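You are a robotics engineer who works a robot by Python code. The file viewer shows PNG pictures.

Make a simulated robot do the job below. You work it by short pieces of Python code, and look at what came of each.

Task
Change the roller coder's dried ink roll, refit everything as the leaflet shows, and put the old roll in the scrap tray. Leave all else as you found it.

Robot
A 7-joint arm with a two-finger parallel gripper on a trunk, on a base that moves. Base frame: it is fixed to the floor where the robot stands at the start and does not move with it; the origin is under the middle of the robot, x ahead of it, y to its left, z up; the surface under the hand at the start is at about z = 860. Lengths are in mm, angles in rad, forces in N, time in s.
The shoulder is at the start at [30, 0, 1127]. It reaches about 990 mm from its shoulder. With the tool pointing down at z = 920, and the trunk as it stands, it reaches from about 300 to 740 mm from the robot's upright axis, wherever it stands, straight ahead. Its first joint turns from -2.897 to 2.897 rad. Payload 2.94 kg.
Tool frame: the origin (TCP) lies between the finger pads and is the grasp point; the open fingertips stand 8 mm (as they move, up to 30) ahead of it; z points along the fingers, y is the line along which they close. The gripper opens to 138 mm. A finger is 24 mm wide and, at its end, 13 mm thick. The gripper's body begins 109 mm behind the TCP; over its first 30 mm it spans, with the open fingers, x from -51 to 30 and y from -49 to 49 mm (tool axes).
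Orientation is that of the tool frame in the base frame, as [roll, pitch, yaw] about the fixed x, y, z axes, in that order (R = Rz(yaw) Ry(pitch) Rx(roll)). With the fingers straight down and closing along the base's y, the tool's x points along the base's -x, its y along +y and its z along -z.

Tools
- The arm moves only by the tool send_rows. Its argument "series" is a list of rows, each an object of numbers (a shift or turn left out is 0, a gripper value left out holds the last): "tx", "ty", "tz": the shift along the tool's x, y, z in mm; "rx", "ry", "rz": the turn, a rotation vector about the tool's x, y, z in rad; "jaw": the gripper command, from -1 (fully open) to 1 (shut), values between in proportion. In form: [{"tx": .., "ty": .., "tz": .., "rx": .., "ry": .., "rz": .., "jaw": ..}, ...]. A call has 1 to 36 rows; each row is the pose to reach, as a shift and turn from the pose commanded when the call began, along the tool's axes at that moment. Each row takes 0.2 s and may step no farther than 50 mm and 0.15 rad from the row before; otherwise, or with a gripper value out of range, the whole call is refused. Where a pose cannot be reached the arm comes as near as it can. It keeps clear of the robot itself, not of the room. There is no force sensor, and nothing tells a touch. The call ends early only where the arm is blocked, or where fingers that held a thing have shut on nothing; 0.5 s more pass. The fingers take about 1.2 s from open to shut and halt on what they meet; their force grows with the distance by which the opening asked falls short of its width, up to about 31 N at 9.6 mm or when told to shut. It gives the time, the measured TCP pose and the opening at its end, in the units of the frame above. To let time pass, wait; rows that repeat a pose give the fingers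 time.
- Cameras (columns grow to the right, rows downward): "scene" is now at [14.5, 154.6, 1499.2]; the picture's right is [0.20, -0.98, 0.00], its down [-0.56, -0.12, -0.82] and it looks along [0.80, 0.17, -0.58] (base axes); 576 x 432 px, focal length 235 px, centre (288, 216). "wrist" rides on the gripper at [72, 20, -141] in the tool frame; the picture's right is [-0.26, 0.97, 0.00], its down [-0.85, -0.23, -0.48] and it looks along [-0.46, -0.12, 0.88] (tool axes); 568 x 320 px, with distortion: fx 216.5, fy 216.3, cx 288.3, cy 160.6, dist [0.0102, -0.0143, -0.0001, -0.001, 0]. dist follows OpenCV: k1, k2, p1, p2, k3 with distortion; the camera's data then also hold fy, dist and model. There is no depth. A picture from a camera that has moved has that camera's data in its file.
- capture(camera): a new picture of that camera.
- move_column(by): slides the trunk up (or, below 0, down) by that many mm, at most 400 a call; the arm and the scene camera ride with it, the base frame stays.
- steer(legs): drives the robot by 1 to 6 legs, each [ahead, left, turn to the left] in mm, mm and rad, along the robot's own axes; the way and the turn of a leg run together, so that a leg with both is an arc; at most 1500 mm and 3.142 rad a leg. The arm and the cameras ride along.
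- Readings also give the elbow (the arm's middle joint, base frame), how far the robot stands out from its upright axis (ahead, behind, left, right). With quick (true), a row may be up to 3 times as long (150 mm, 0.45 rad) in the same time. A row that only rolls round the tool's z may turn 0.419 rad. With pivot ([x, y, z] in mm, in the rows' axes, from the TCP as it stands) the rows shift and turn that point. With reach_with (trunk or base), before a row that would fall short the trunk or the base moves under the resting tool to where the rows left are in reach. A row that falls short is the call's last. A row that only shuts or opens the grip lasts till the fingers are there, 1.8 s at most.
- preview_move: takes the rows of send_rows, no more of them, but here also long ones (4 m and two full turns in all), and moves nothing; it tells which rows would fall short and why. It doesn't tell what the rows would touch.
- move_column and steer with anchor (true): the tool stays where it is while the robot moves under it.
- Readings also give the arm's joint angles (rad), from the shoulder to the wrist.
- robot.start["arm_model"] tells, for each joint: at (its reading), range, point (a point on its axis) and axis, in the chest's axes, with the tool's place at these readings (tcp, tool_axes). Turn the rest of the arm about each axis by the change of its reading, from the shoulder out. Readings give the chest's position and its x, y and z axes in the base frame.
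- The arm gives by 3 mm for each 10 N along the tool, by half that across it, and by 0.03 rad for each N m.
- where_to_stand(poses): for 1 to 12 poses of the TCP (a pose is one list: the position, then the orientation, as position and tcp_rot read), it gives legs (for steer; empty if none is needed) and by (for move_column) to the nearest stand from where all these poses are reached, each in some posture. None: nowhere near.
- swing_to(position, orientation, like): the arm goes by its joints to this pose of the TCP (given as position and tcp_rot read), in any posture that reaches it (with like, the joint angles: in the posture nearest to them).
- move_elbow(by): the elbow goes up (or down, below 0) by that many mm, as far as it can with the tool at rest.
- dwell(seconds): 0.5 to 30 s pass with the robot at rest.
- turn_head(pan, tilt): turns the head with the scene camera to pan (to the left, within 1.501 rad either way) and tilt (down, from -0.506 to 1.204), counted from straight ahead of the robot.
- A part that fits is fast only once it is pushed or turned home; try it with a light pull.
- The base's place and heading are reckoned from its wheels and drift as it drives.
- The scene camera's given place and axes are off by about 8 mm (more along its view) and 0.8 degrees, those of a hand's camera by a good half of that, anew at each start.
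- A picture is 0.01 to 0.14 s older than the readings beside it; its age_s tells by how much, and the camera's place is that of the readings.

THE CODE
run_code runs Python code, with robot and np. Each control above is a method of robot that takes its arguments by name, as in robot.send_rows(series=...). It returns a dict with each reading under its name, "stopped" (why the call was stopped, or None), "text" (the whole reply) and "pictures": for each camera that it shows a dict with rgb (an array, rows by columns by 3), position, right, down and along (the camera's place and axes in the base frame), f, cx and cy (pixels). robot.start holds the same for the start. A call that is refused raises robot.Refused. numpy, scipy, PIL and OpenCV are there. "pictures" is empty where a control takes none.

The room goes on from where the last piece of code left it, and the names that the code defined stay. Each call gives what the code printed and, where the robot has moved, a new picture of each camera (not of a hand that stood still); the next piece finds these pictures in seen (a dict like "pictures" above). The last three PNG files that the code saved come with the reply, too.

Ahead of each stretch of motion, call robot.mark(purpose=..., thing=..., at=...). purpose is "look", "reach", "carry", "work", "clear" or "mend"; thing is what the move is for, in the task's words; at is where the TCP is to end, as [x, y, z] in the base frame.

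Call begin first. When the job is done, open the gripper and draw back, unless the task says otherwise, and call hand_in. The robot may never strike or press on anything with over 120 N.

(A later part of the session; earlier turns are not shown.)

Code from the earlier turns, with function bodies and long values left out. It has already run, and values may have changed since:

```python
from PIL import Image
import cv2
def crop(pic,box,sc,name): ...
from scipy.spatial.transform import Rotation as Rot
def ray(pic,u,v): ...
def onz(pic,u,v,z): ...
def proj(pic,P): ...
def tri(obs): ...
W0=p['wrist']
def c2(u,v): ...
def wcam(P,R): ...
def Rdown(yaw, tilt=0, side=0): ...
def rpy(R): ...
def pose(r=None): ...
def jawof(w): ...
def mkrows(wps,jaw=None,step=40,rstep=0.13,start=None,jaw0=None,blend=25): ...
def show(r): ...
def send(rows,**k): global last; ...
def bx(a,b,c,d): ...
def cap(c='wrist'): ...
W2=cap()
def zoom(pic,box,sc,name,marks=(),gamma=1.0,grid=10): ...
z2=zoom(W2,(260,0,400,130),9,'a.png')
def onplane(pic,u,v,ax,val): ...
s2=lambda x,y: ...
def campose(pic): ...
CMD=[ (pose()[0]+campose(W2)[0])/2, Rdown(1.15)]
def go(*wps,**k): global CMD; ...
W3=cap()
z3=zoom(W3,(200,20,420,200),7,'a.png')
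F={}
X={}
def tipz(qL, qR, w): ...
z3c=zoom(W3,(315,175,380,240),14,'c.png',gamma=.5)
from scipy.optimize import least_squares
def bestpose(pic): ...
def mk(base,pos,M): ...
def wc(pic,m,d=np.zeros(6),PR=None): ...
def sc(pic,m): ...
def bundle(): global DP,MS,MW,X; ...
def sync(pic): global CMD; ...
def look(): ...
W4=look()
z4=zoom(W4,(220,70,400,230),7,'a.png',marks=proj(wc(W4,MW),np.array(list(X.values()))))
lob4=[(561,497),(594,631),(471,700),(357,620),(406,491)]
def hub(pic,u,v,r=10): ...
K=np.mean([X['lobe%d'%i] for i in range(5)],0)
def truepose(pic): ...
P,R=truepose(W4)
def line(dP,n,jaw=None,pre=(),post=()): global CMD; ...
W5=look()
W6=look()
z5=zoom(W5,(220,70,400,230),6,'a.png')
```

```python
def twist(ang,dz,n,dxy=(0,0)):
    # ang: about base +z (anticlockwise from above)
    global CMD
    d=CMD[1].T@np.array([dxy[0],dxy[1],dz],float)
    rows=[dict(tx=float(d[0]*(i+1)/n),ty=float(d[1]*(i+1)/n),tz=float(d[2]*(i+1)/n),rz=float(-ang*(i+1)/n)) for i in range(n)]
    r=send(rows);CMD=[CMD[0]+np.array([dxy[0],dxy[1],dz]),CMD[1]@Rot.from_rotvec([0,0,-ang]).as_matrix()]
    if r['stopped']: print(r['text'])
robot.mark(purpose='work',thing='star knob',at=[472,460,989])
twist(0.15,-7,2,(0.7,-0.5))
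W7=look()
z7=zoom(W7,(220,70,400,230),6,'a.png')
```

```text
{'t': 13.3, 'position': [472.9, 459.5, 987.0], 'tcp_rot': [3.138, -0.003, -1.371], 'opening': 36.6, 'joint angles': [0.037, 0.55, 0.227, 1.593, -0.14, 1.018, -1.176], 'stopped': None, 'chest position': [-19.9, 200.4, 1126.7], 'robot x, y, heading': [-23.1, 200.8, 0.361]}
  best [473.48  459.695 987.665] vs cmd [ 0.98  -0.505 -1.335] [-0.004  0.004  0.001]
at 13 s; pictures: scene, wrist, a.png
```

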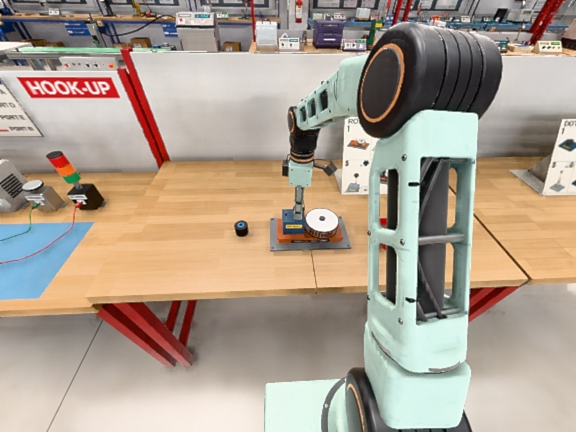

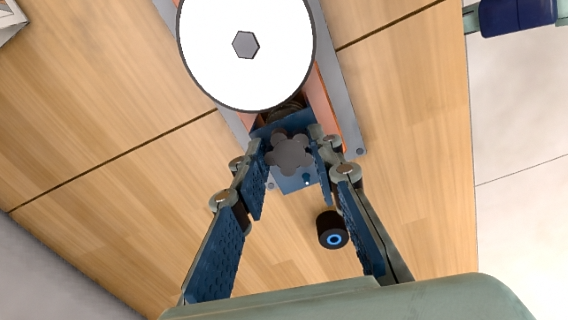

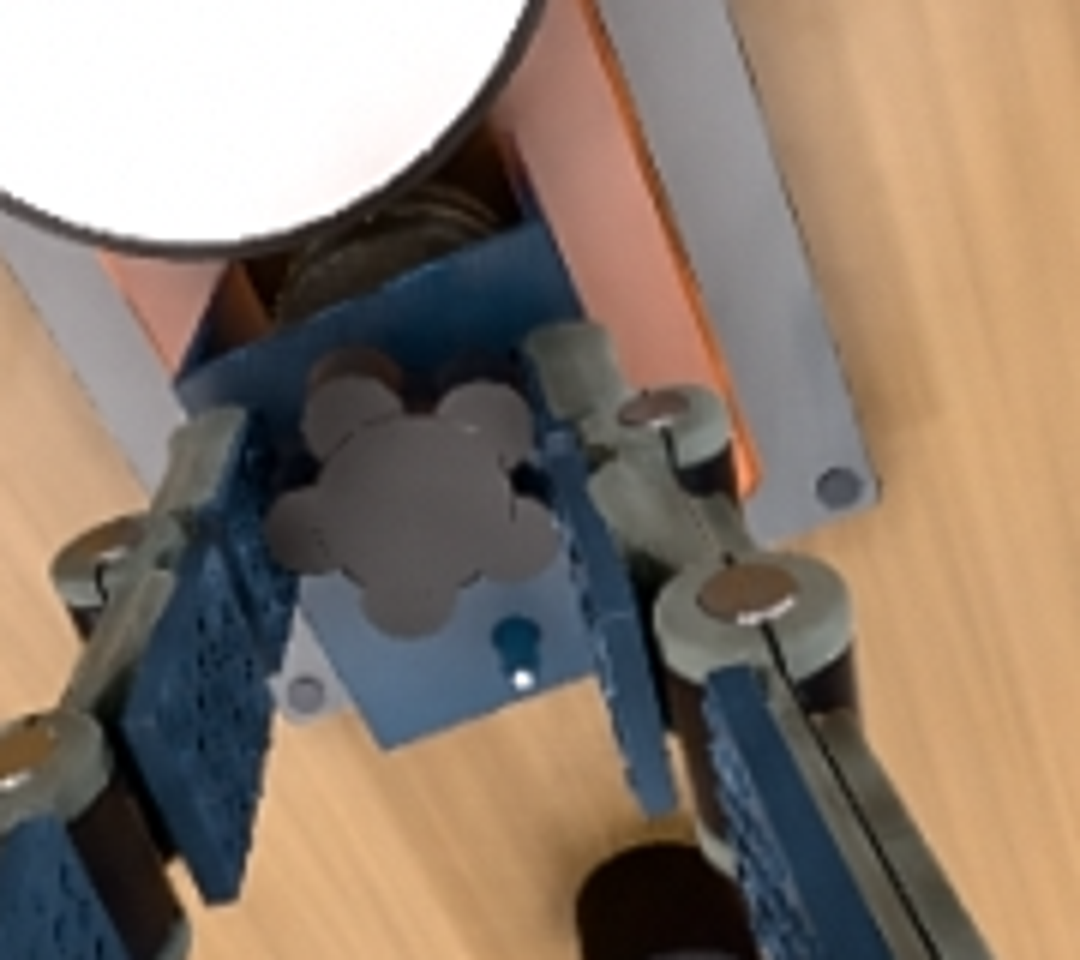

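```python
twist(0.75,2,4,(0.3,-0.2))
W8=look()
z8=zoom(W8,(220,70,400,230),6,'a.png')
```

```text
{'t': 14.4, 'position': [471.1, 458.7, 987.5], 'tcp_rot': [3.136, -0.003, -0.621], 'opening': 36.6, 'joint angles': [0.15, 0.567, 0.391, 1.599, -0.246, 1.028, -1.843], 'stopped': None, 'chest position': [-20.1, 200.5, 1126.5], 'robot x, y, heading': [-23.1, 200.8, 0.361]}
  best [471.662 459.743 987.891] vs cmd [-1.138 -0.257 -3.109] [-0.006  0.001 -0.   ]
at 14 s; pictures: scene, wrist, a.png
```

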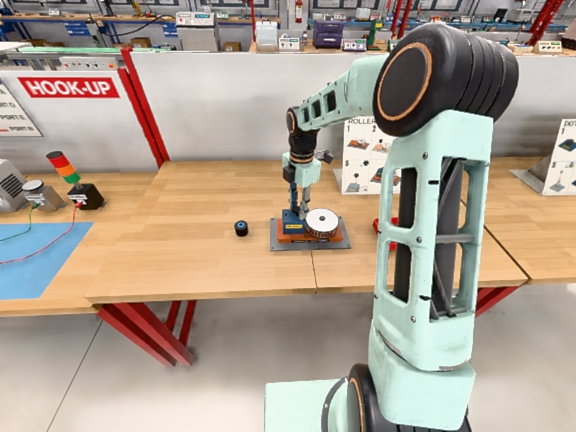

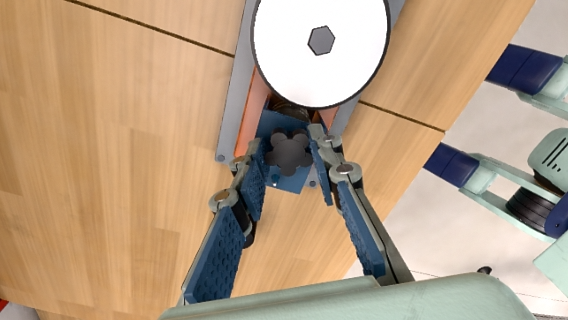

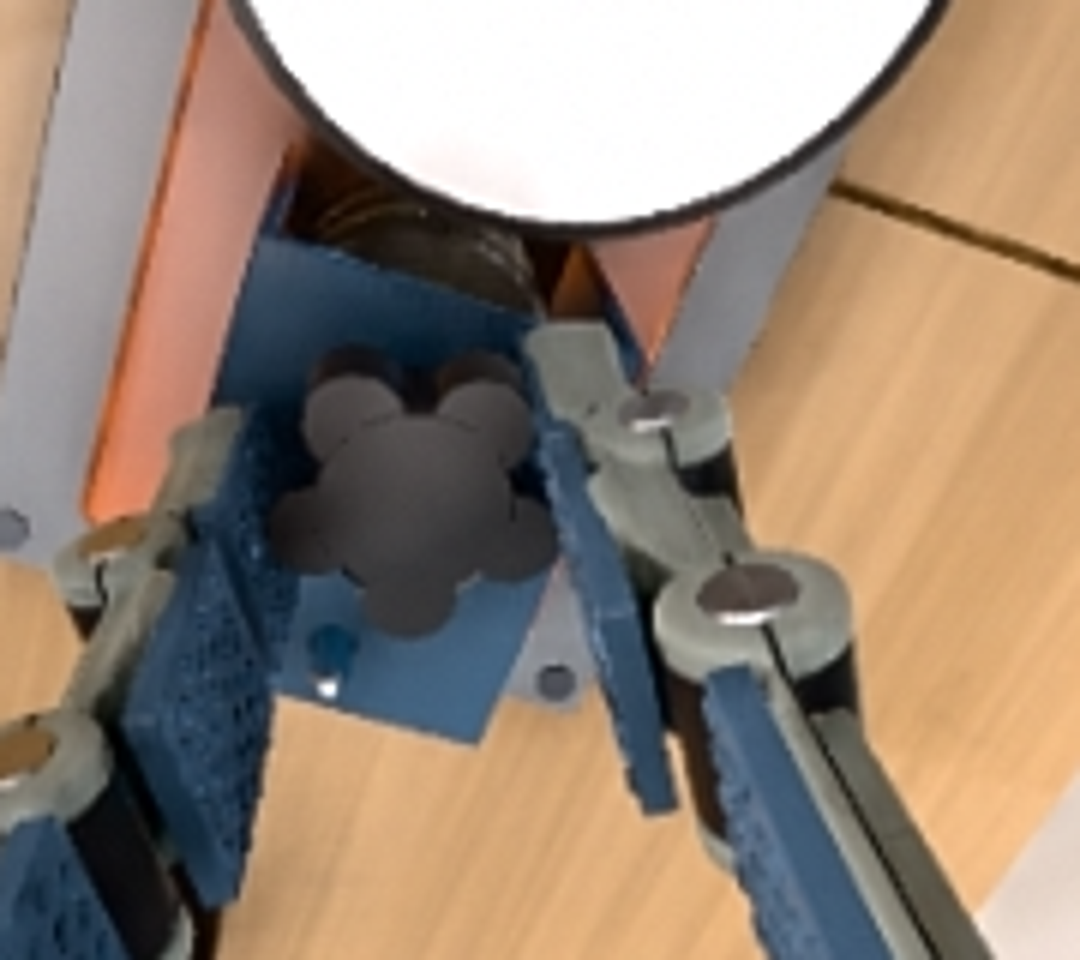

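```python
twist(1.1,1,5,(0.0,0.6))
W9=look()
z9=zoom(W9,(180,10,450,230),5,'a.png')
```

```text
{'t': 15.7, 'position': [470.2, 459.7, 988.4], 'tcp_rot': [3.14, 0.009, 0.475], 'opening': 36.6, 'joint angles': [0.316, 0.621, 0.635, 1.595, -0.405, 1.07, -2.824], 'stopped': None, 'chest position': [-20.3, 200.5, 1126.5], 'robot x, y, heading': [-23.1, 200.8, 0.361]}
  best [470.85  460.737 988.582] vs cmd [-1.95   0.137 -3.418] [-0.007  0.007 -0.003]
at 16 s; pictures: scene, wrist, a.png
```

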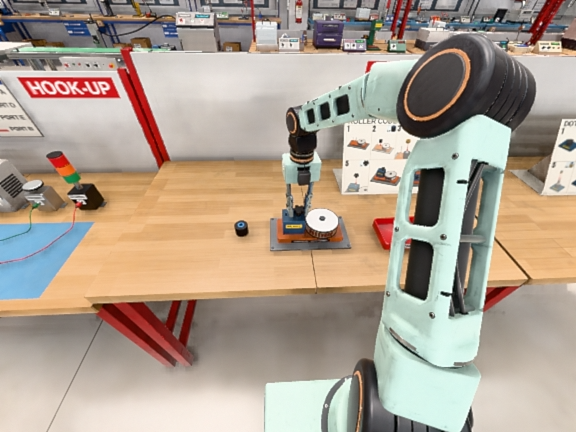

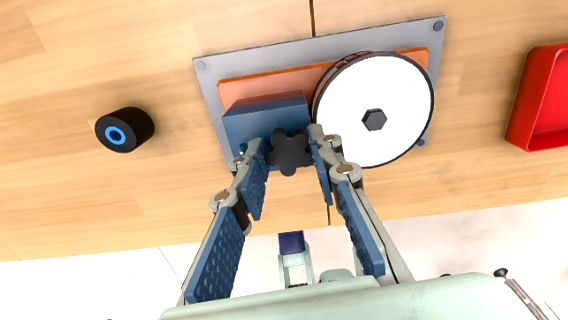

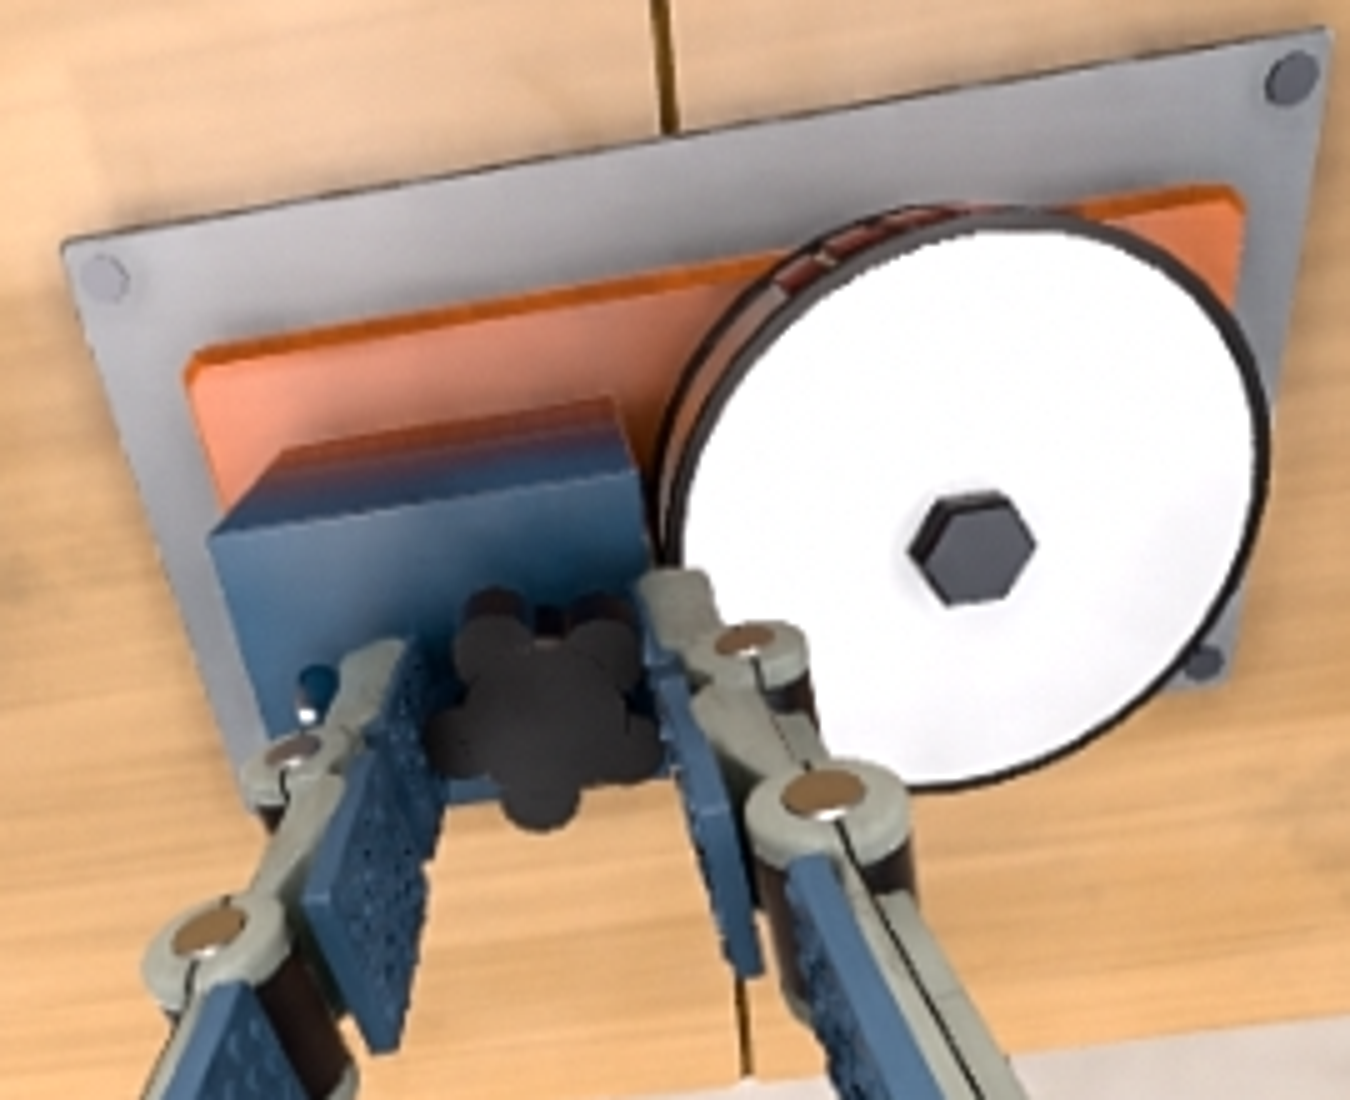

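```python
F['pBL'].append((W9,*z9(60,246)));F['pBR'].append((W9,*z9(1335,28)));F['cBL'].append((W9,*z9(209,537)));F['cBR'].append((W9,*z9(640,471)));F['nut'].append((W9,*z9(977,553)));F['pin'].append((W9,*z9(308,715)))
F['cBL'].append((W8,*z8(480,746)));F['cFR'].append((W8,*z8(536,318))) if 0 else None
F['cBR'].append((W8,*z8(258,236)));F['pin'].append((W8,*z8(327,687)));F['pFL'].append((W8,*z8(577,716)))
F['cBL'].append((W7,*z7(387,750)));F['pin'].append((W7,*z7(521,679)));F['pFL'].append((W7,*z7(882,503)));F['cFR'].append((W7,*z7(537,222)));F['cBR'].append((W7,*z7(174,385)))
F['cBL'].append((W5,*z5(441,750)));F['pin'].append((W5,*z5(559,661)));F['pFL'].append((W5,*z5(929,433)));F['cFR'].append((W5,*z5(512,202)));F['pBL'].append((W5,*z5(364,735)))
F['newroll']+=[(W7,*hub(W7,334,239)),(W9,*hub(W9,115,135,14))]
F['sBR'].append((W9,*z9(1294,79)))
F['sFL']=[(W2,*z2(1079,270)),(W4,*z4(1023,499)),(W5,*z5(882,424)),(W7,*z7(838,488)),(W8,*z8(557,684))]
F['sBL']=[(W3,*z3(577,1069)),(W7,*z7(305,693)),(W9,*z9(102,279))]
bundle()
K=np.mean([X['lobe%d'%i] for i in range(5)],0);print(K)
for w in (W4,W5,W7,W8,W9):
    P,R=truepose(w);print(P,DP[id(w)],R.T@(K-P))
```

```text
cost 452.4340882439428 128 MW [ 0.547 -0.328  1.808 -0.004  0.    -0.003] [0.448 0.46  1.068 0.002 0.002 0.003] MS [ 1.579  0.506  0.193 -0.012 -0.003  0.004] tip 7.135375001533674
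lobe0 [460.6 450.5 976.7] [0.4 0.4 1.4]
lobe1 [460.1 467.4 976.7] [0.3 0.4 1.4]
lobe2 [475.6 473.4 976.6] [0.3 0.5 1.4]
lobe3 [485.9 460.8 976.6] [0.3 0.4 1.4]
lobe4 [476.6 446.4 976.7] [0.3 0.4 1.4]
pin [457.6 496.9 963.3] [0.3 0.5 1.4]
cBR [505.6 451.1 951.3] [0.3 0.3 1.4]
cBL [479.7 518.1 951.4] [0.4 0.5 1.4]
cFL [426.7 497.5 951.4] [0.5 0.5 1.4]
pBL [507.6 573.  866.7] [0.5 0.8 1.8]
hole [457.5 496.9 951.4] [0.4 0.5 1.4]
pBR [602.7 323.8 866.7] [0.8 0.9 1.8]
leafin [741.4 336.1 869.5] [3.1 1.4 3.6]
newroll [414.7 644.1 899.1] [0.8 1.3 1.8]
pFL [369.5 520.8 866.8] [0.7 0.7 1.8]
nut [500.5 384.  934.8] [0.4 0.5 1.6]
sBR [592.5 328.2 868.6] [0.8 0.9 2.1]
cFR [451.7 434.1 937.5] [0.4 1.3 5.6]
sFL [379.5 516.3 867.3] [0.8 0.9 2.3]
sBL [502.8 563.7 866.8] [0.5 1.  2.3]
[471.754 459.695 976.659]
[472.235 459.481 987.693] [-0.047 -0.286 -0.196 -0.     0.     0.001] [-0.256  0.411 11.036]
[473.122 459.782 987.241] [-0.141  0.515  0.307  0.     0.     0.   ] [ 0.021  1.322 10.589]
[472.866 459.793 987.855] [-0.615  0.098  0.189  0.     0.     0.   ] [-0.157  1.051 11.201]
[472.588 460.278 987.672] [ 0.925  0.535 -0.22   0.    -0.001 -0.001] [-0.369  0.908 11.016]
[470.817 460.455 987.665] [-0.033 -0.282 -0.917 -0.001  0.    -0.   ] [ 0.587  1.067 11.005]
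at 16 s; pictures: none, as the robot has not moved
```

```python
def cam(pic): return wc(pic,MW,DP.get(id(pic),np.zeros(6))) if 'dist' in pic else sc(pic,MS)
def nm(pic): return [k for k,v in globals().items() if v is pic and k[0] in 'WS'][0]
def resid(th=.8):
    for k,v in F.items():
        for pic,u,vv in v:
            e=proj(cam(pic),X[k])-(u,vv)
            if np.linalg.norm(e)>th: print('  res',k,nm(pic),e)
resid()
F['cBL']=[o for o in F['cBL'] if o[0] is not W8];F['cFL'].append((W8,*z8(480,746)))
del F['cFR']
bundle();resid()
K=np.mean([X['lobe%d'%i] for i in range(5)],0);print(K)
for w in (W4,W5,W7,W8,W9):
    P,R=truepose(w);print(P,DP[id(w)],R.T@(K-P))
```

```text
res cBL W8 [-56.121 -14.299]
  res newroll W2 [-1.301  2.849]
cost 54.00947077570084 123 MW [ 0.525 -0.396  1.801 -0.005  0.    -0.004] [0.446 0.459 1.068 0.002 0.002 0.003] MS [ 1.443  0.371  0.123 -0.012 -0.003  0.004] tip 7.129687272731854
lobe0 [460.6 450.4 976.6] [0.4 0.4 1.4]
lobe1 [460.1 467.3 976.6] [0.3 0.4 1.4]
lobe2 [475.7 473.4 976.5] [0.3 0.5 1.4]
lobe3 [485.9 460.7 976.5] [0.3 0.4 1.4]
lobe4 [476.6 446.3 976.6] [0.3 0.4 1.4]
pin [457.6 496.8 963.5] [0.3 0.5 1.4]
cBR [505.6 451.2 951.3] [0.3 0.3 1.4]
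cBL [480.  518.1 951.3] [0.3 0.5 1.4]
cFL [426.5 497.4 951.3] [0.4 0.5 1.4]
pBL [507.6 572.9 866.8] [0.5 0.8 1.8]
hole [457.5 496.9 951.3] [0.4 0.5 1.4]
pBR [602.8 323.7 866.7] [0.8 0.9 1.8]
leafin [741.6 336.1 869.4] [3.1 1.4 3.6]
newroll [414.7 644.1 899.1] [0.8 1.3 1.8]
pFL [369.5 520.8 866.8] [0.7 0.7 1.8]
nut [500.5 384.  934.7] [0.4 0.5 1.6]
sBR [592.5 328.1 868.6] [0.8 0.9 2.1]
sFL [379.7 516.1 867.8] [0.8 0.9 2.3]
sBL [502.9 563.7 866.8] [0.5 1.  2.3]
  res newroll W2 [-1.344  2.874]
[471.801 459.647 976.557]
[472.233 459.295 987.828] [-0.049 -0.472 -0.061  0.     0.     0.001] [-0.39   0.354 11.273]
[473.129 459.846 987.217] [-0.135  0.579  0.282  0.     0.     0.   ] [ 0.135  1.285 10.665]
[472.93  459.946 987.732] [-0.551  0.251  0.067  0.     0.     0.   ] [ 0.037  1.106 11.181]
[472.299 460.414 987.634] [ 0.637  0.671 -0.258  0.    -0.001 -0.   ] [ 0.01   0.864 11.081]
[470.881 460.45  987.656] [ 0.031 -0.287 -0.926 -0.001  0.    -0.   ] [ 0.554  1.098 11.098]
at 16 s; pictures: none, as the robot has not moved
```

```python
from scipy import ndimage as ni
F['newroll']=[o for o in F['newroll'] if o[0] is not W2]
def woodmask(pic):
    h=cv2.cvtColor(pic['rgb'],cv2.COLOR_RGB2HSV).astype(int)
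    m=(h[...,0]>=10)&(h[...,0]<=21)&(h[...,1]>55)&(h[...,1]<165)&(h[...,2]>120)
    m=ni.binary_opening(m,iterations=2);l,n=ni.label(m);sz=np.bincount(l.ravel());m=(sz[l]>1500)&m
    return ni.binary_erosion(m,iterations=3)
def hp(pic):
    m=woodmask(pic);a=pic['rgb'].astype(float);g=np.log(a[...,1]+a[...,2]+1)
    mf=m.astype(float)
    lo=ni.gaussian_filter(g*mf,5)/(ni.gaussian_filter(mf,5)+1e-6);hi=ni.gaussian_filter(g*mf,1)/(ni.gaussian_filter(mf,1)+1e-6)
    d=(hi-lo)*m;sd=np.sqrt(ni.gaussian_filter(d*d,25)/(ni.gaussian_filter(mf,25)+1e-6))+1e-3
    return d/sd,ni.binary_erosion(m,iterations=4)
ZT=861.
gx,gy=np.meshgrid(np.arange(150,850,1.5),np.arange(100,900,1.5));G=np.c_[gx.ravel(),gy.ravel(),np.full(gx.size,ZT)]
def fproj(c,P):
    Q=P-c['position'];z=Q@c['along'];x=Q@c['right']/z;y=Q@c['down']/z;k1,k2,p1,p2,_=c['dist'];r2=x*x+y*y;f=1+k1*r2+k2*r2*r2
    u=c['cx']+c['f']*(x*f+2*p1*x*y+p2*(r2+2*x*x));v=c['cy']+c['fy']*(y*f+p1*(r2+2*y*y)+2*p2*x*y)
    bad=(z<1)|(r2>3);u[bad]=-50;return u,v
def samp(img,c,P,o=1):
    u,v=fproj(c,P);return ni.map_coordinates(img.astype(float),[v,u],order=o,cval=0)
pics=[W5,W2,W3,W4,W7,W8,W9];H=[hp(q) for q in pics]
M=[samp(h[1],cam(q),G)>.99 for q,h in zip(pics,H)]
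pairs=[(i,j,np.nonzero(M[i]&M[j])[0][::2]) for i in range(len(pics)) for j in range(i)]
D0=np.array([DP[id(q)] for q in pics]);PRs=[bestpose(q) for q in pics]
def resw(x):
    D=D0+x[:-2].reshape(-1,6)*[1,1,1,.003,.003,.003];Q=G.copy();Q[:,2]+=(G[:,:2]-[472,460])@x[-2:]*.003
    I=[]
    for i,q in enumerate(pics):
        a=np.zeros(len(G));a[M[i]]=samp(H[i][0],wc(q,MW,D[i],PRs[i]),Q[M[i]]);I.append(a)
    return np.concatenate([I[i][k]-I[j][k] for i,j,k in pairs]+[x*2])
o=least_squares(resw,np.zeros(6*len(pics)+2)+1e-2,diff_step=None,jac=lambda x:np.stack([(resw(x+e*.05)-resw(x-e*.05))/.1 for e in np.eye(len(x))],1),max_nfev=10)
D=D0+o.x[:-2].reshape(-1,6)*[1,1,1,.003,.003,.003]
print(o.x[-2:]*.003,np.std(o.fun),np.std(resw(o.x*0)))
for q,d in zip(pics,D):
    P=bestpose(q)[0]+d[:3];print(nm(q),P,'height over plane',P[2]-ZT-(P[:2]-[472,460])@o.x[-2:]*.003,d)
```

```text
[-0.001 -0.001] 0.3352115293704234 0.3657334929500576
W5 [473.171 460.123 987.364] height over plane 126.36496950335386 [-0.092  0.856  0.429 -0.002  0.    -0.   ]
W2 [ 531.194  510.119 1060.317] height over plane 199.42607255268814 [-0.667 -1.261  0.51   0.002 -0.    -0.002]
W3 [ 472.039  461.951 1021.709] height over plane 160.71163986109724 [ 0.956 -0.042  0.553 -0.001  0.     0.001]
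W4 [472.554 459.915 987.534] height over plane 126.53414492722065 [ 0.272  0.149 -0.356 -0.001  0.001  0.002]
W7 [473.023 460.262 987.4  ] height over plane 126.40114247920333 [-0.457  0.567 -0.265 -0.     0.001 -0.001]
W8 [471.871 460.192 987.754] height over plane 126.75426381781023 [ 0.209  0.45  -0.137 -0.001 -0.001 -0.   ]
W9 [470.774 458.765 988.34 ] height over plane 127.33704453034659 [-0.076 -1.972 -0.242  0.002 -0.002 -0.002]
at 16 s; pictures: none, as the robot has not moved
```

```python
def rows_from(poses):
    rows=[]
    for P,ang,jaw in poses:
        d=CMD[1].T@(np.array(P)-CMD[0]);row=dict(tx=float(d[0]),ty=float(d[1]),tz=float(d[2]),rz=float(-ang))
        if jaw is not None: row['jaw']=float(jaw)
        rows.append(row)
    return rows
def run_poses(poses):
    global CMD
    r=send(rows_from(poses));P,ang,_=poses[-1]
    CMD=[np.array(P,float),CMD[1]@Rot.from_rotvec([0,0,-ang]).as_matrix()]
    if r['stopped']: print(r['text'])
    return r
def ramp(n):
    w=np.ones(n);w[0]=w[-1]=.5;return np.cumsum(w)/w.sum()
AX=np.array([471.5,460.5]);OFF=np.array([-.2,1.3,0])
print(CMD[0],rpy(CMD[1]))
Pg=np.r_[AX,987.5]-CMD[1]@OFF;print(Pg)
back=[(CMD[0],0,jawof(45)),(np.r_[AX,996],0,jawof(56))]+[(np.r_[AX,996],-2*np.pi*t,None) for t in ramp(17)]
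print(robot.preview_move(series=rows_from(back))['text'])
```

```text
[472.8 460.6 992. ] [3.141592653589793, 0.0, 0.4784073464102072]
[471.079 461.746 987.5  ]
every row is in reach
at 16 s; pictures: scene, wrist
```

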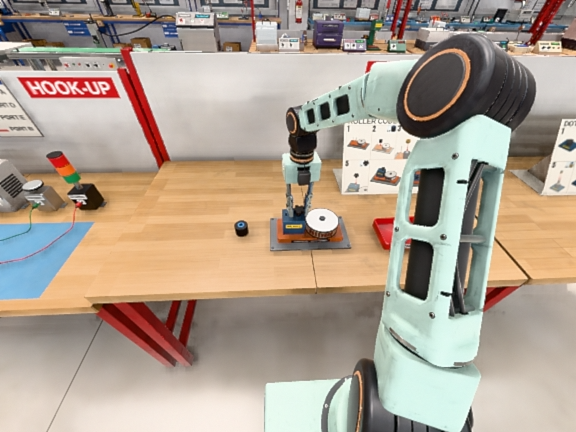

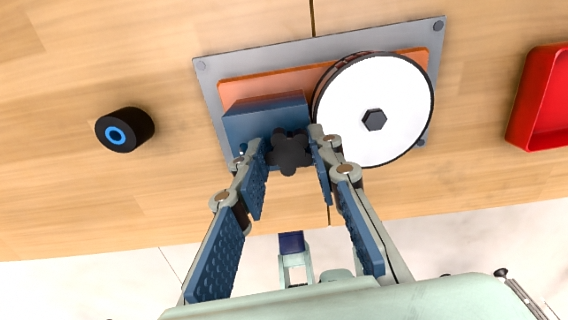

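```python
robot.mark(purpose='work',thing='star knob',at=[471,461,992])
back[-1]=(np.r_[Pg[:2],991.5],-2*np.pi,jawof(48))
run_poses(back)
W10=look()
z10=zoom(W10,(220,70,400,230),6,'a.png',marks=proj(cam(W10),np.array(list(X.values()))))
```

```text
Traceback (most recent call last):
  File "code26", line 4, in <module>
    run_poses(back)
    ~~~~~~~~~^^^^^^
  File "code25", line 11, in run_poses
    r=send(rows_from(poses));P,ang,_=poses[-1]
  File "code4", line 35, in send
    r=robot.send_rows(series=rows,**k);last=r;show(r);return r
Refused: row 19 steps farther than a row can; nothing moved
at 16 s; pictures: scene, wrist
```

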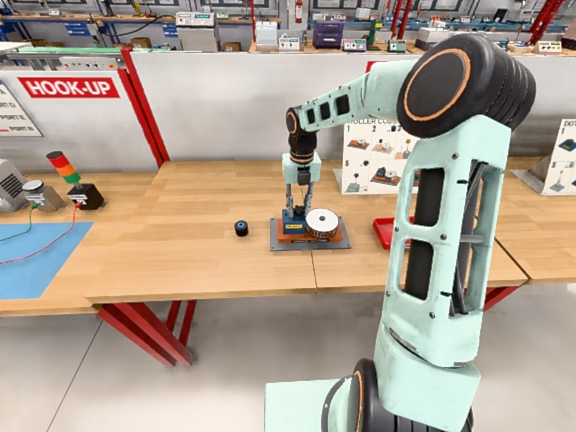

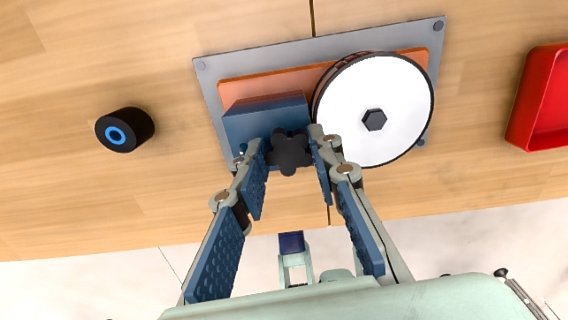

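```python
back=[(CMD[0],0,jawof(45)),(np.r_[AX,996],0,jawof(56))]+[(np.r_[AX,996],-2*np.pi*t,None) for t in ramp(17)]+[(np.r_[Pg[:2],991.5],-2*np.pi,jawof(48))]
run_poses(back)
W10=look()
z10=zoom(W10,(220,70,400,230),6,'a.png',marks=proj(cam(W10),np.array(list(X.values()))))
```

```text
{'t': 20.3, 'position': [471.7, 462.1, 991.9], 'tcp_rot': [-3.137, 0.006, 0.475], 'opening': 48.4, 'joint angles': [-0.634, 0.641, -0.723, 1.588, 0.464, 1.094, 2.817], 'stopped': None, 'chest position': [-20.4, 200.2, 1126.4], 'robot x, y, heading': [-23.1, 200.8, 0.361]}
  best [472.025 462.546 992.143] vs cmd [0.946 0.799 0.643] [ 0.002  0.006 -0.002]
at 20 s; pictures: scene, wrist, a.png
```

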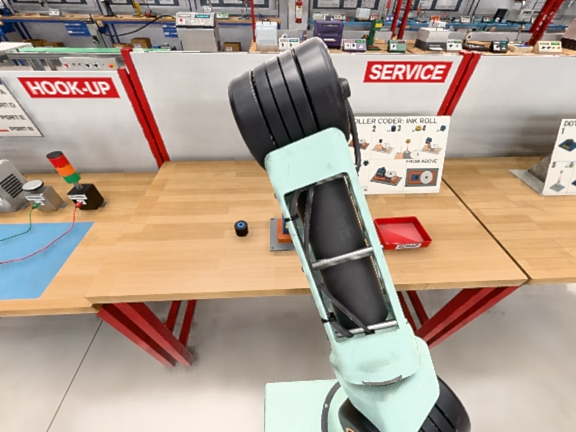

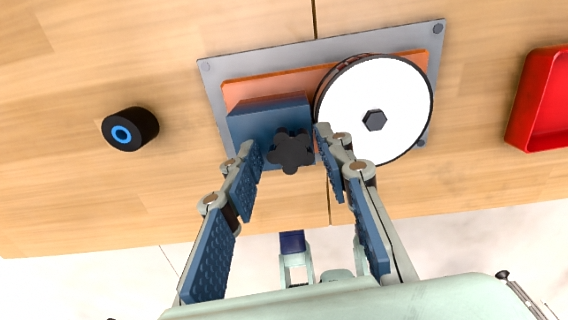

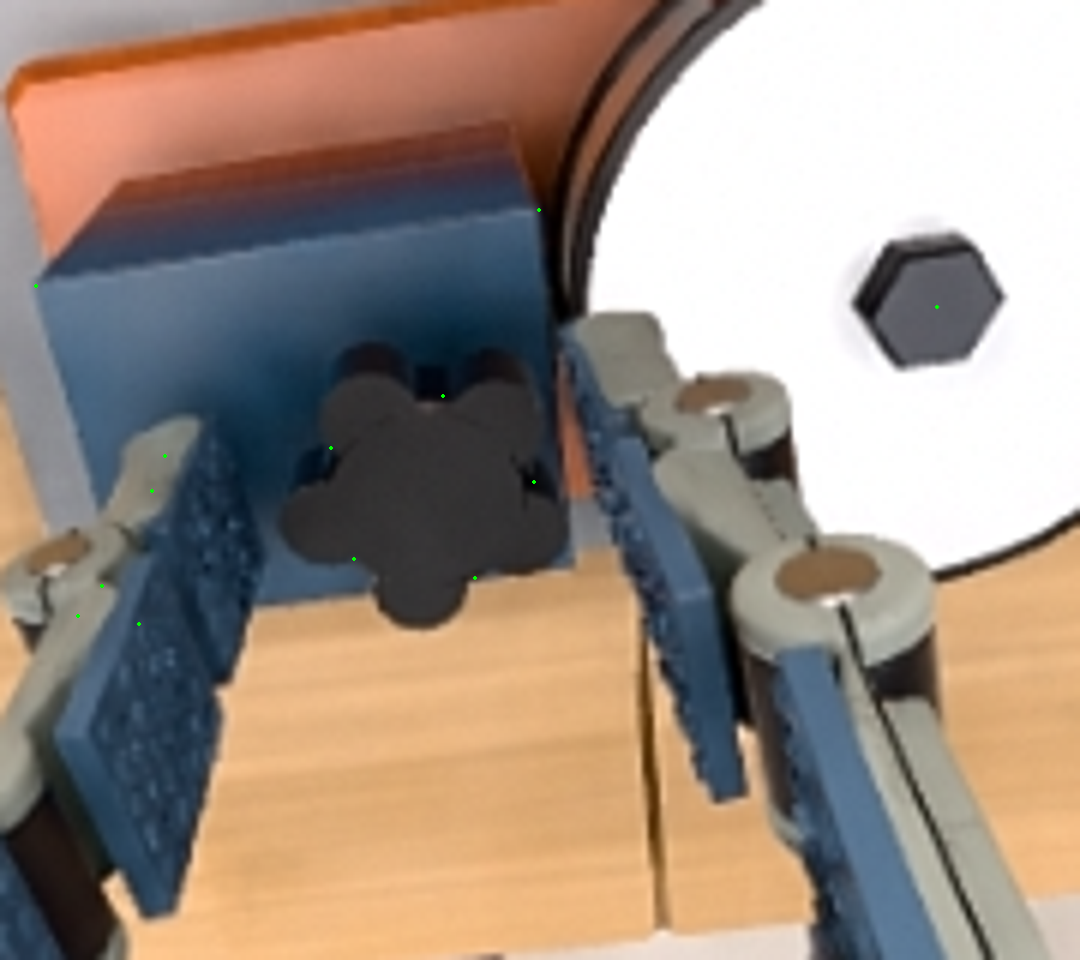

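```python
S3=seen['scene']
TC=wc(W0,MW,PR=(np.zeros(3),np.eye(3)))
def knob_in_tool(z,pts,zt):
    L=np.array([onz(TC,*z(*q),zt) for q in pts]);c=L.mean(0)
    print('knob in tool',c,'r',np.linalg.norm(L-c,axis=1).mean(),'ang',np.degrees(np.arctan2(*(L-c)[:,[1,0]].T))%72);return c
knob_in_tool(z10,[(492,424),(520,535),(421,589),(327,524),(370,418)],992.1-977.5)
knob_in_tool(z5,[(484,427),(512,541),(408,599),(314,532),(352,421)],10.7)
knob_in_tool(z4,lob4,11.2)
```

```text
knob in tool [-1.718  2.251 14.6  ] r 13.68669561513438 ang [52.771 55.699 53.58  53.801 55.261]
knob in tool [-0.289  0.972 10.7  ] r 13.925726426019173 ang [53.363 54.868 54.253 52.829 53.86 ]
knob in tool [-0.362  0.356 11.2  ] r 14.162302134532666 ang [53.646 54.56  54.206 53.607 54.123]
at 20 s; pictures: none, as the robot has not moved
```

```python
Pg=CMD[0]+CMD[1]@np.array([-1.5,0.9,0.5])
AXc=Pg+CMD[1]@OFF;print(Pg,AXc)
def screw_poses(ax0,ax1,z0,z1,ang,n):
    out=[]
    for t in ramp(n):
        R=CMD[1]@Rot.from_rotvec([0,0,-ang*t]).as_matrix()
        out.append((np.r_[ax0+(ax1-ax0)*t,z0+(z1-z0)*t]-R@OFF,ang*t,None))
    return out
ps=[(Pg,0,jawof(44)),(Pg,0,1)]+screw_poses(AXc[:2],np.array([471.,460.]),Pg[2]+.5,Pg[2]+6,6.2,21)
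run_poses(ps)
W11=look()
z11=zoom(W11,(220,70,400,230),6,'a.png')
```

```text
[470.162 460.257 991.   ] [470.583 459.01  991.   ]
{'t': 25.5, 'position': [471.3, 459.9, 992.1], 'tcp_rot': [3.14, 0.006, 0.4], 'opening': 37.0, 'joint angles': [0.318, 0.611, 0.635, 1.595, -0.396, 1.073, -2.754], 'stopped': None, 'chest position': [-19.8, 200.4, 1126.4], 'robot x, y, heading': [-23.1, 200.8, 0.361]}
  best [471.617 460.781 992.652] vs cmd [ 0.933 -0.496 -4.348] [-0.003  0.004  0.004]
at 26 s; pictures: scene, wrist, a.png
```

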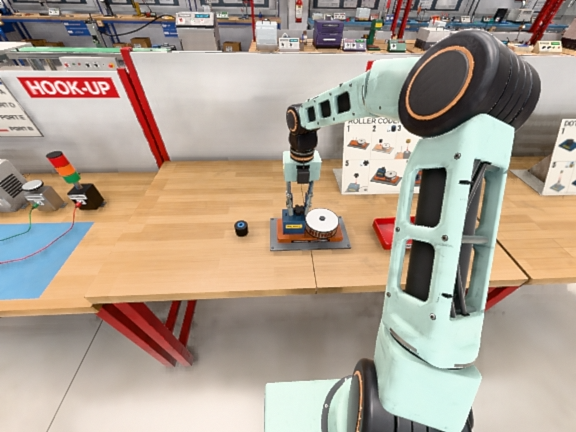

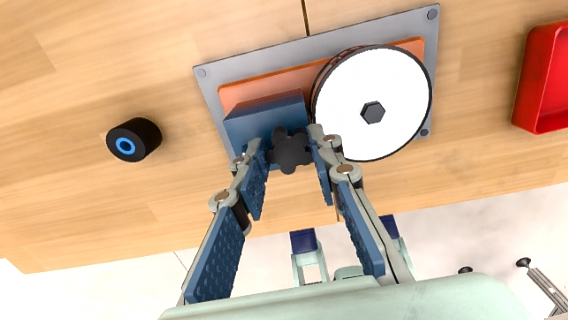

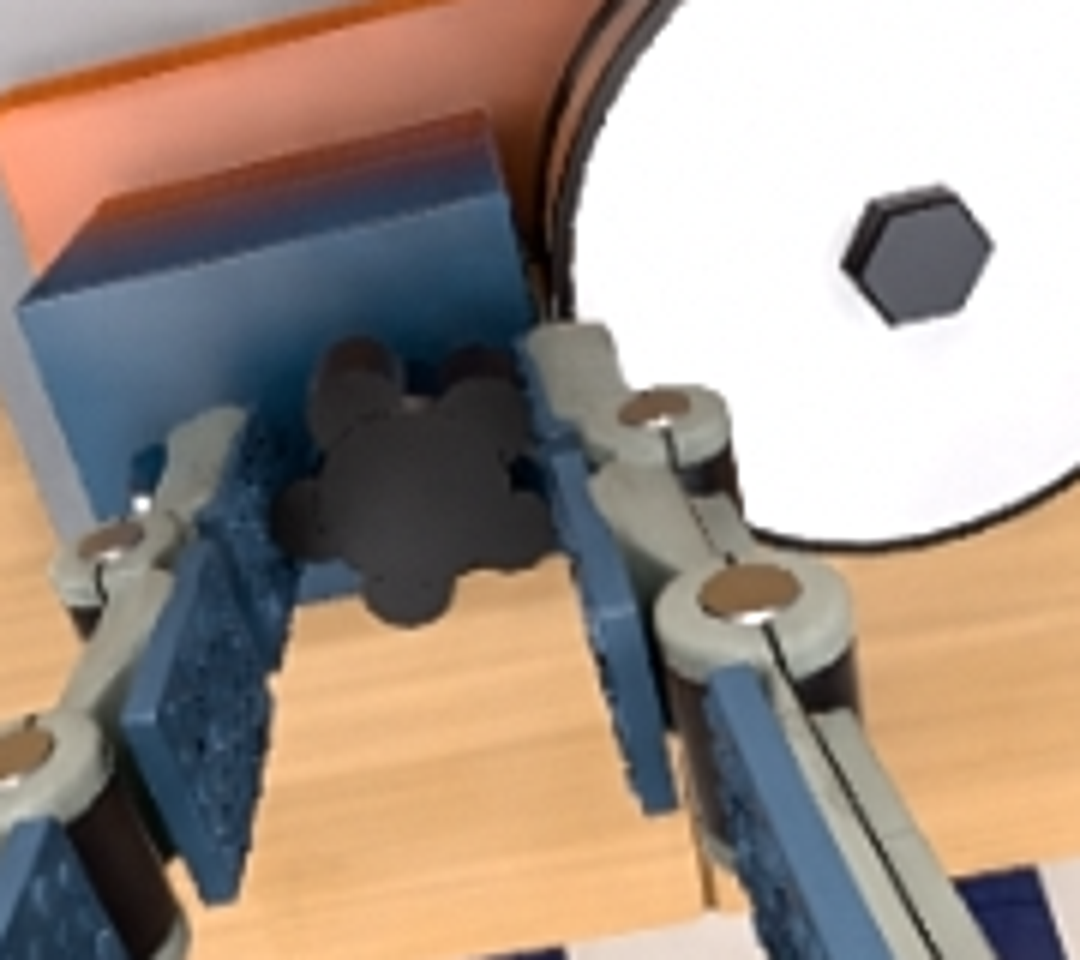

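```python
def gray(pic): return np.sqrt(pic['rgb'].astype(float).mean(2)/255)
def rect(pic,c,C,half,res=.25,img=None):
    t=np.arange(-half,half+1e-6,res);gx,gy=np.meshgrid(t,t);P=np.c_[C[0]+gx.ravel(),C[1]+gy.ravel(),np.full(gx.size,C[2])]
    return samp(gray(pic) if img is None else img,c,P,3).reshape(gx.shape).astype(np.float32)
def match(pa,ca,pb,cb,C,half):
    A=rect(pa,ca,C,half);B=rect(pb,cb,C,half+4);w=np.array([[1,0,16],[0,1,16]],np.float32)
    cc,w=cv2.findTransformECC(A,B,w,cv2.MOTION_TRANSLATION,(3,200,1e-6),None,5)
    d=(w[:,2]-16)*.25;return proj(cb,np.array(C)+[d[0],d[1],0]),cc
def relpose(pa,ca,pb,feats):
    cb=wc(pb,MW);U=[];Q=[]
    for C,h in feats:
        try: u,cc=match(pa,ca,pb,cb,C,h)
        except cv2.error: continue
        if cc>.8:U.append(u);Q.append(C)
    U=np.array(U);Q=np.array(Q);PR=bestpose(pb)
    o=least_squares(lambda d:np.r_[((proj(wc(pb,MW,d,PR),Q)-U)/.12).ravel(),d[:3]/1,d[3:]/.003],np.zeros(6),x_scale=[1,1,1,.003,.003,.003],loss='soft_l1')
    print(len(Q),'rms px',np.std(o.fun[:-6])*.12,'d',o.x,'P',PR[0]+o.x[:3]);return o.x
c9=cam(W9)
feats=[(X['nut'],14),(X['sBR'],9),(X['pBL'],8),(X['pBR'],6),(X['newroll'],13),(X['cBL'],4),(X['cBR'],3),(onz(c9,*z9(670,133),865),7),(onz(c9,*z9(1205,662),868),6),(onz(c9,*z9(190,365),888),6),(onz(c9,506,140,862),8)]
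d10=relpose(W9,c9,W10,feats);d11=relpose(W9,c9,W11,feats);DP[id(W10)]=d10;DP[id(W11)]=d11
ims=[]
for w in (W9,W10,W11):
    a=np.stack([rect(w,cam(w),K,26,.1,img=(w['rgb'][...,i]/255.)**.6) for i in range(3)],-1);a=np.clip(a*255,0,255).astype(np.uint8).copy()
    ang={id(W9):2.0,id(W10):2.0,id(W11):8.2}[id(w)]+.049
    for i in range(5):
        t=ang+i*2*np.pi/5;cv2.circle(a,(int(260+141*np.cos(t)),int(260+141*np.sin(t))),62,(0,255,0),1)
    ims.append(a)
Image.fromarray(np.hstack(ims)).save('a.png')
```

```text
11 rms px 0.10368858510925001 d [-0.103 -0.124  0.243 -0.002 -0.001  0.002] P [471.922 462.422 992.385]
9 rms px 0.0762121779295251 d [-0.085 -0.037 -0.015 -0.     0.     0.   ] P [471.532 460.744 992.637]
at 26 s; pictures: a.png
```

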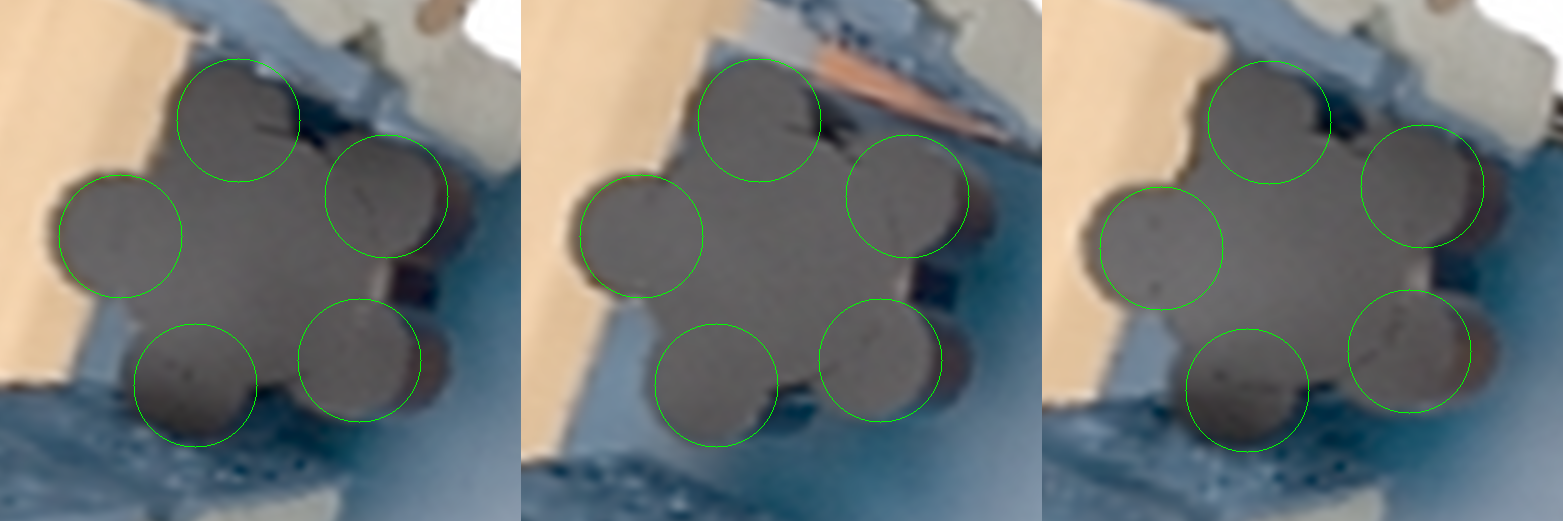

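```python
AX=np.array([471.0,459.7])
def windback(zt,zg,ang=-2*np.pi,ax=np.array([470.6,459.0])):
    Pg=np.r_[ax,zg]-CMD[1]@Rot.from_rotvec([0,0,-ang]).as_matrix()@OFF
    n=int(np.ceil(abs(ang)/.4))+1
    return [(CMD[0],0,jawof(46)),(np.r_[AX,zt],0,jawof(54))]+[(np.r_[AX,zt],ang*t,None) for t in ramp(n)]+[(Pg,ang,jawof(46)),(Pg,ang,1)]
robot.mark(purpose='work',thing='star knob',at=[471,461,996])
run_poses(windback(995,990.5))
W12=look()
run_poses(screw_poses(np.array([470.6,459.]),np.array([471.2,459.9]),991.5,996.5,6.25,21))
W13=look()
z13=zoom(W13,(220,70,400,230),6,'a.png')
```

```text
{'t': 30.8, 'position': [470.3, 459.5, 991.6], 'tcp_rot': [-3.14, 0.006, 0.393], 'opening': 37.0, 'joint angles': [-0.642, 0.642, -0.735, 1.595, 0.471, 1.094, 2.896], 'stopped': None, 'chest position': [-22.2, 200.2, 1125.5], 'robot x, y, heading': [-23.1, 200.8, 0.361]}
  best [470.537 460.469 991.326] vs cmd [0.253 0.192 0.826] [-0.001  0.005 -0.002]
{'t': 35.4, 'position': [469.3, 459.4, 992.8], 'tcp_rot': [3.14, 0.004, 0.367], 'opening': 37.0, 'joint angles': [0.316, 0.607, 0.634, 1.599, -0.398, 1.072, -2.719], 'stopped': None, 'chest position': [-21.8, 200.4, 1125.5], 'robot x, y, heading': [-23.1, 200.8, 0.359]}
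  best [470.112 460.292 993.358] vs cmd [-0.815 -0.894 -3.142] [-0.003  0.002  0.005]
at 35 s; pictures: scene, wrist, a.png
```

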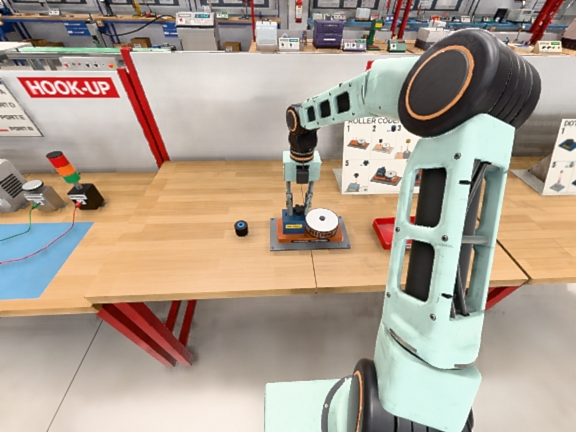

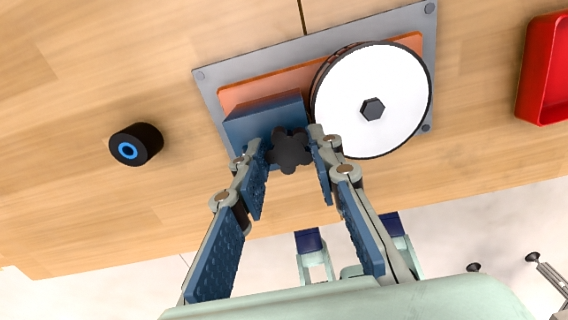

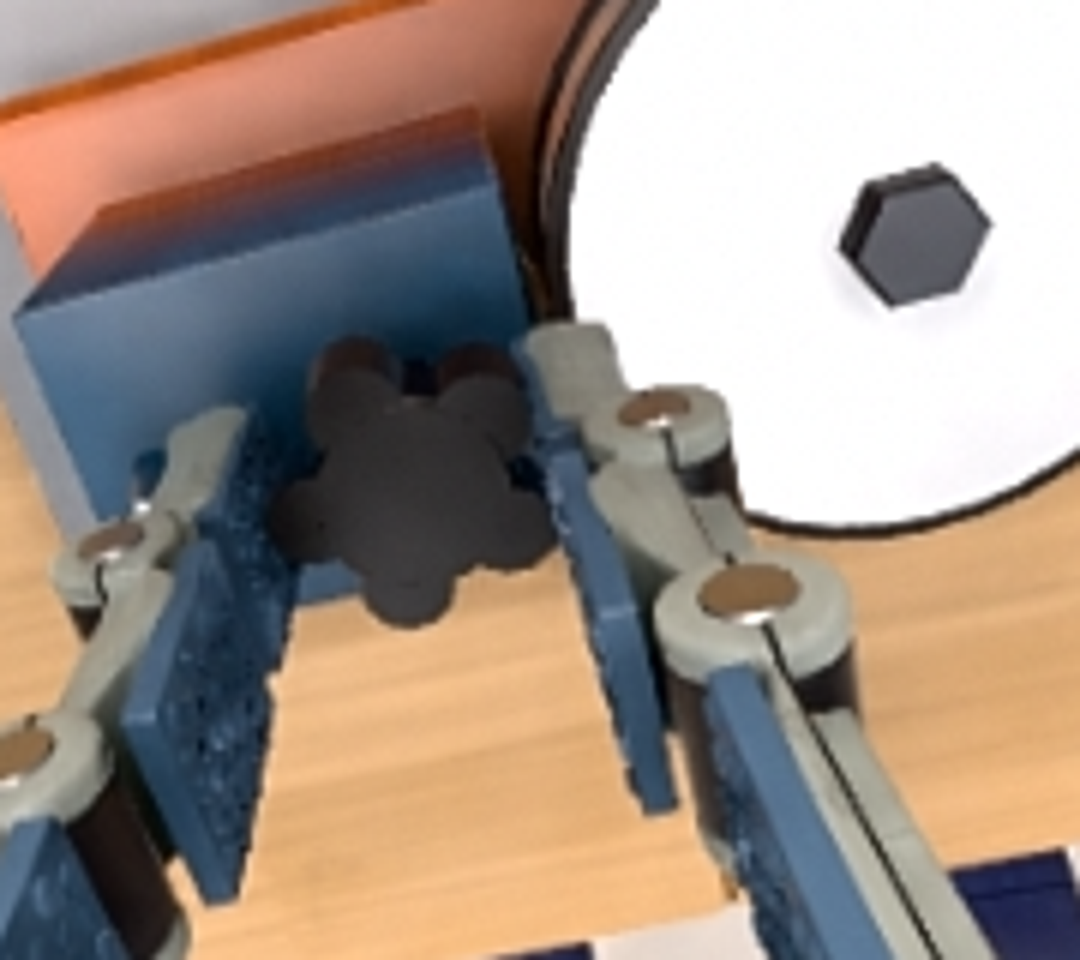

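```python
DP[id(W12)]=relpose(W9,c9,W12,feats);DP[id(W13)]=relpose(W9,c9,W13,feats)
def knobview(lst,name='a.png'):
    ims=[]
    for w,ang,dz in lst:
        a=np.stack([rect(w,cam(w),K+[0,0,dz],26,.1,img=(w['rgb'][...,i]/255.)**.6) for i in range(3)],-1);a=np.clip(a*255,0,255).astype(np.uint8).copy()
        for i in range(5):
            t=ang+.049+i*2*np.pi/5;cv2.circle(a,(int(260+141*np.cos(t)),int(260+141*np.sin(t))),62,(0,255,0),1)
        ims.append(a)
    Image.fromarray(np.hstack(ims)).save(name)
knobview([(W9,2,0),(W11,8.2,0),(W13,14.45,0)])
```

```text
9 rms px 0.1710940998955186 d [ 0.355  0.024  0.188 -0.    -0.001  0.001] P [470.893 460.492 991.513]
8 rms px 0.07612924379496575 d [ 0.852  0.336 -0.615 -0.002  0.    -0.001] P [470.964 460.629 992.743]
at 35 s; pictures: a.png
```

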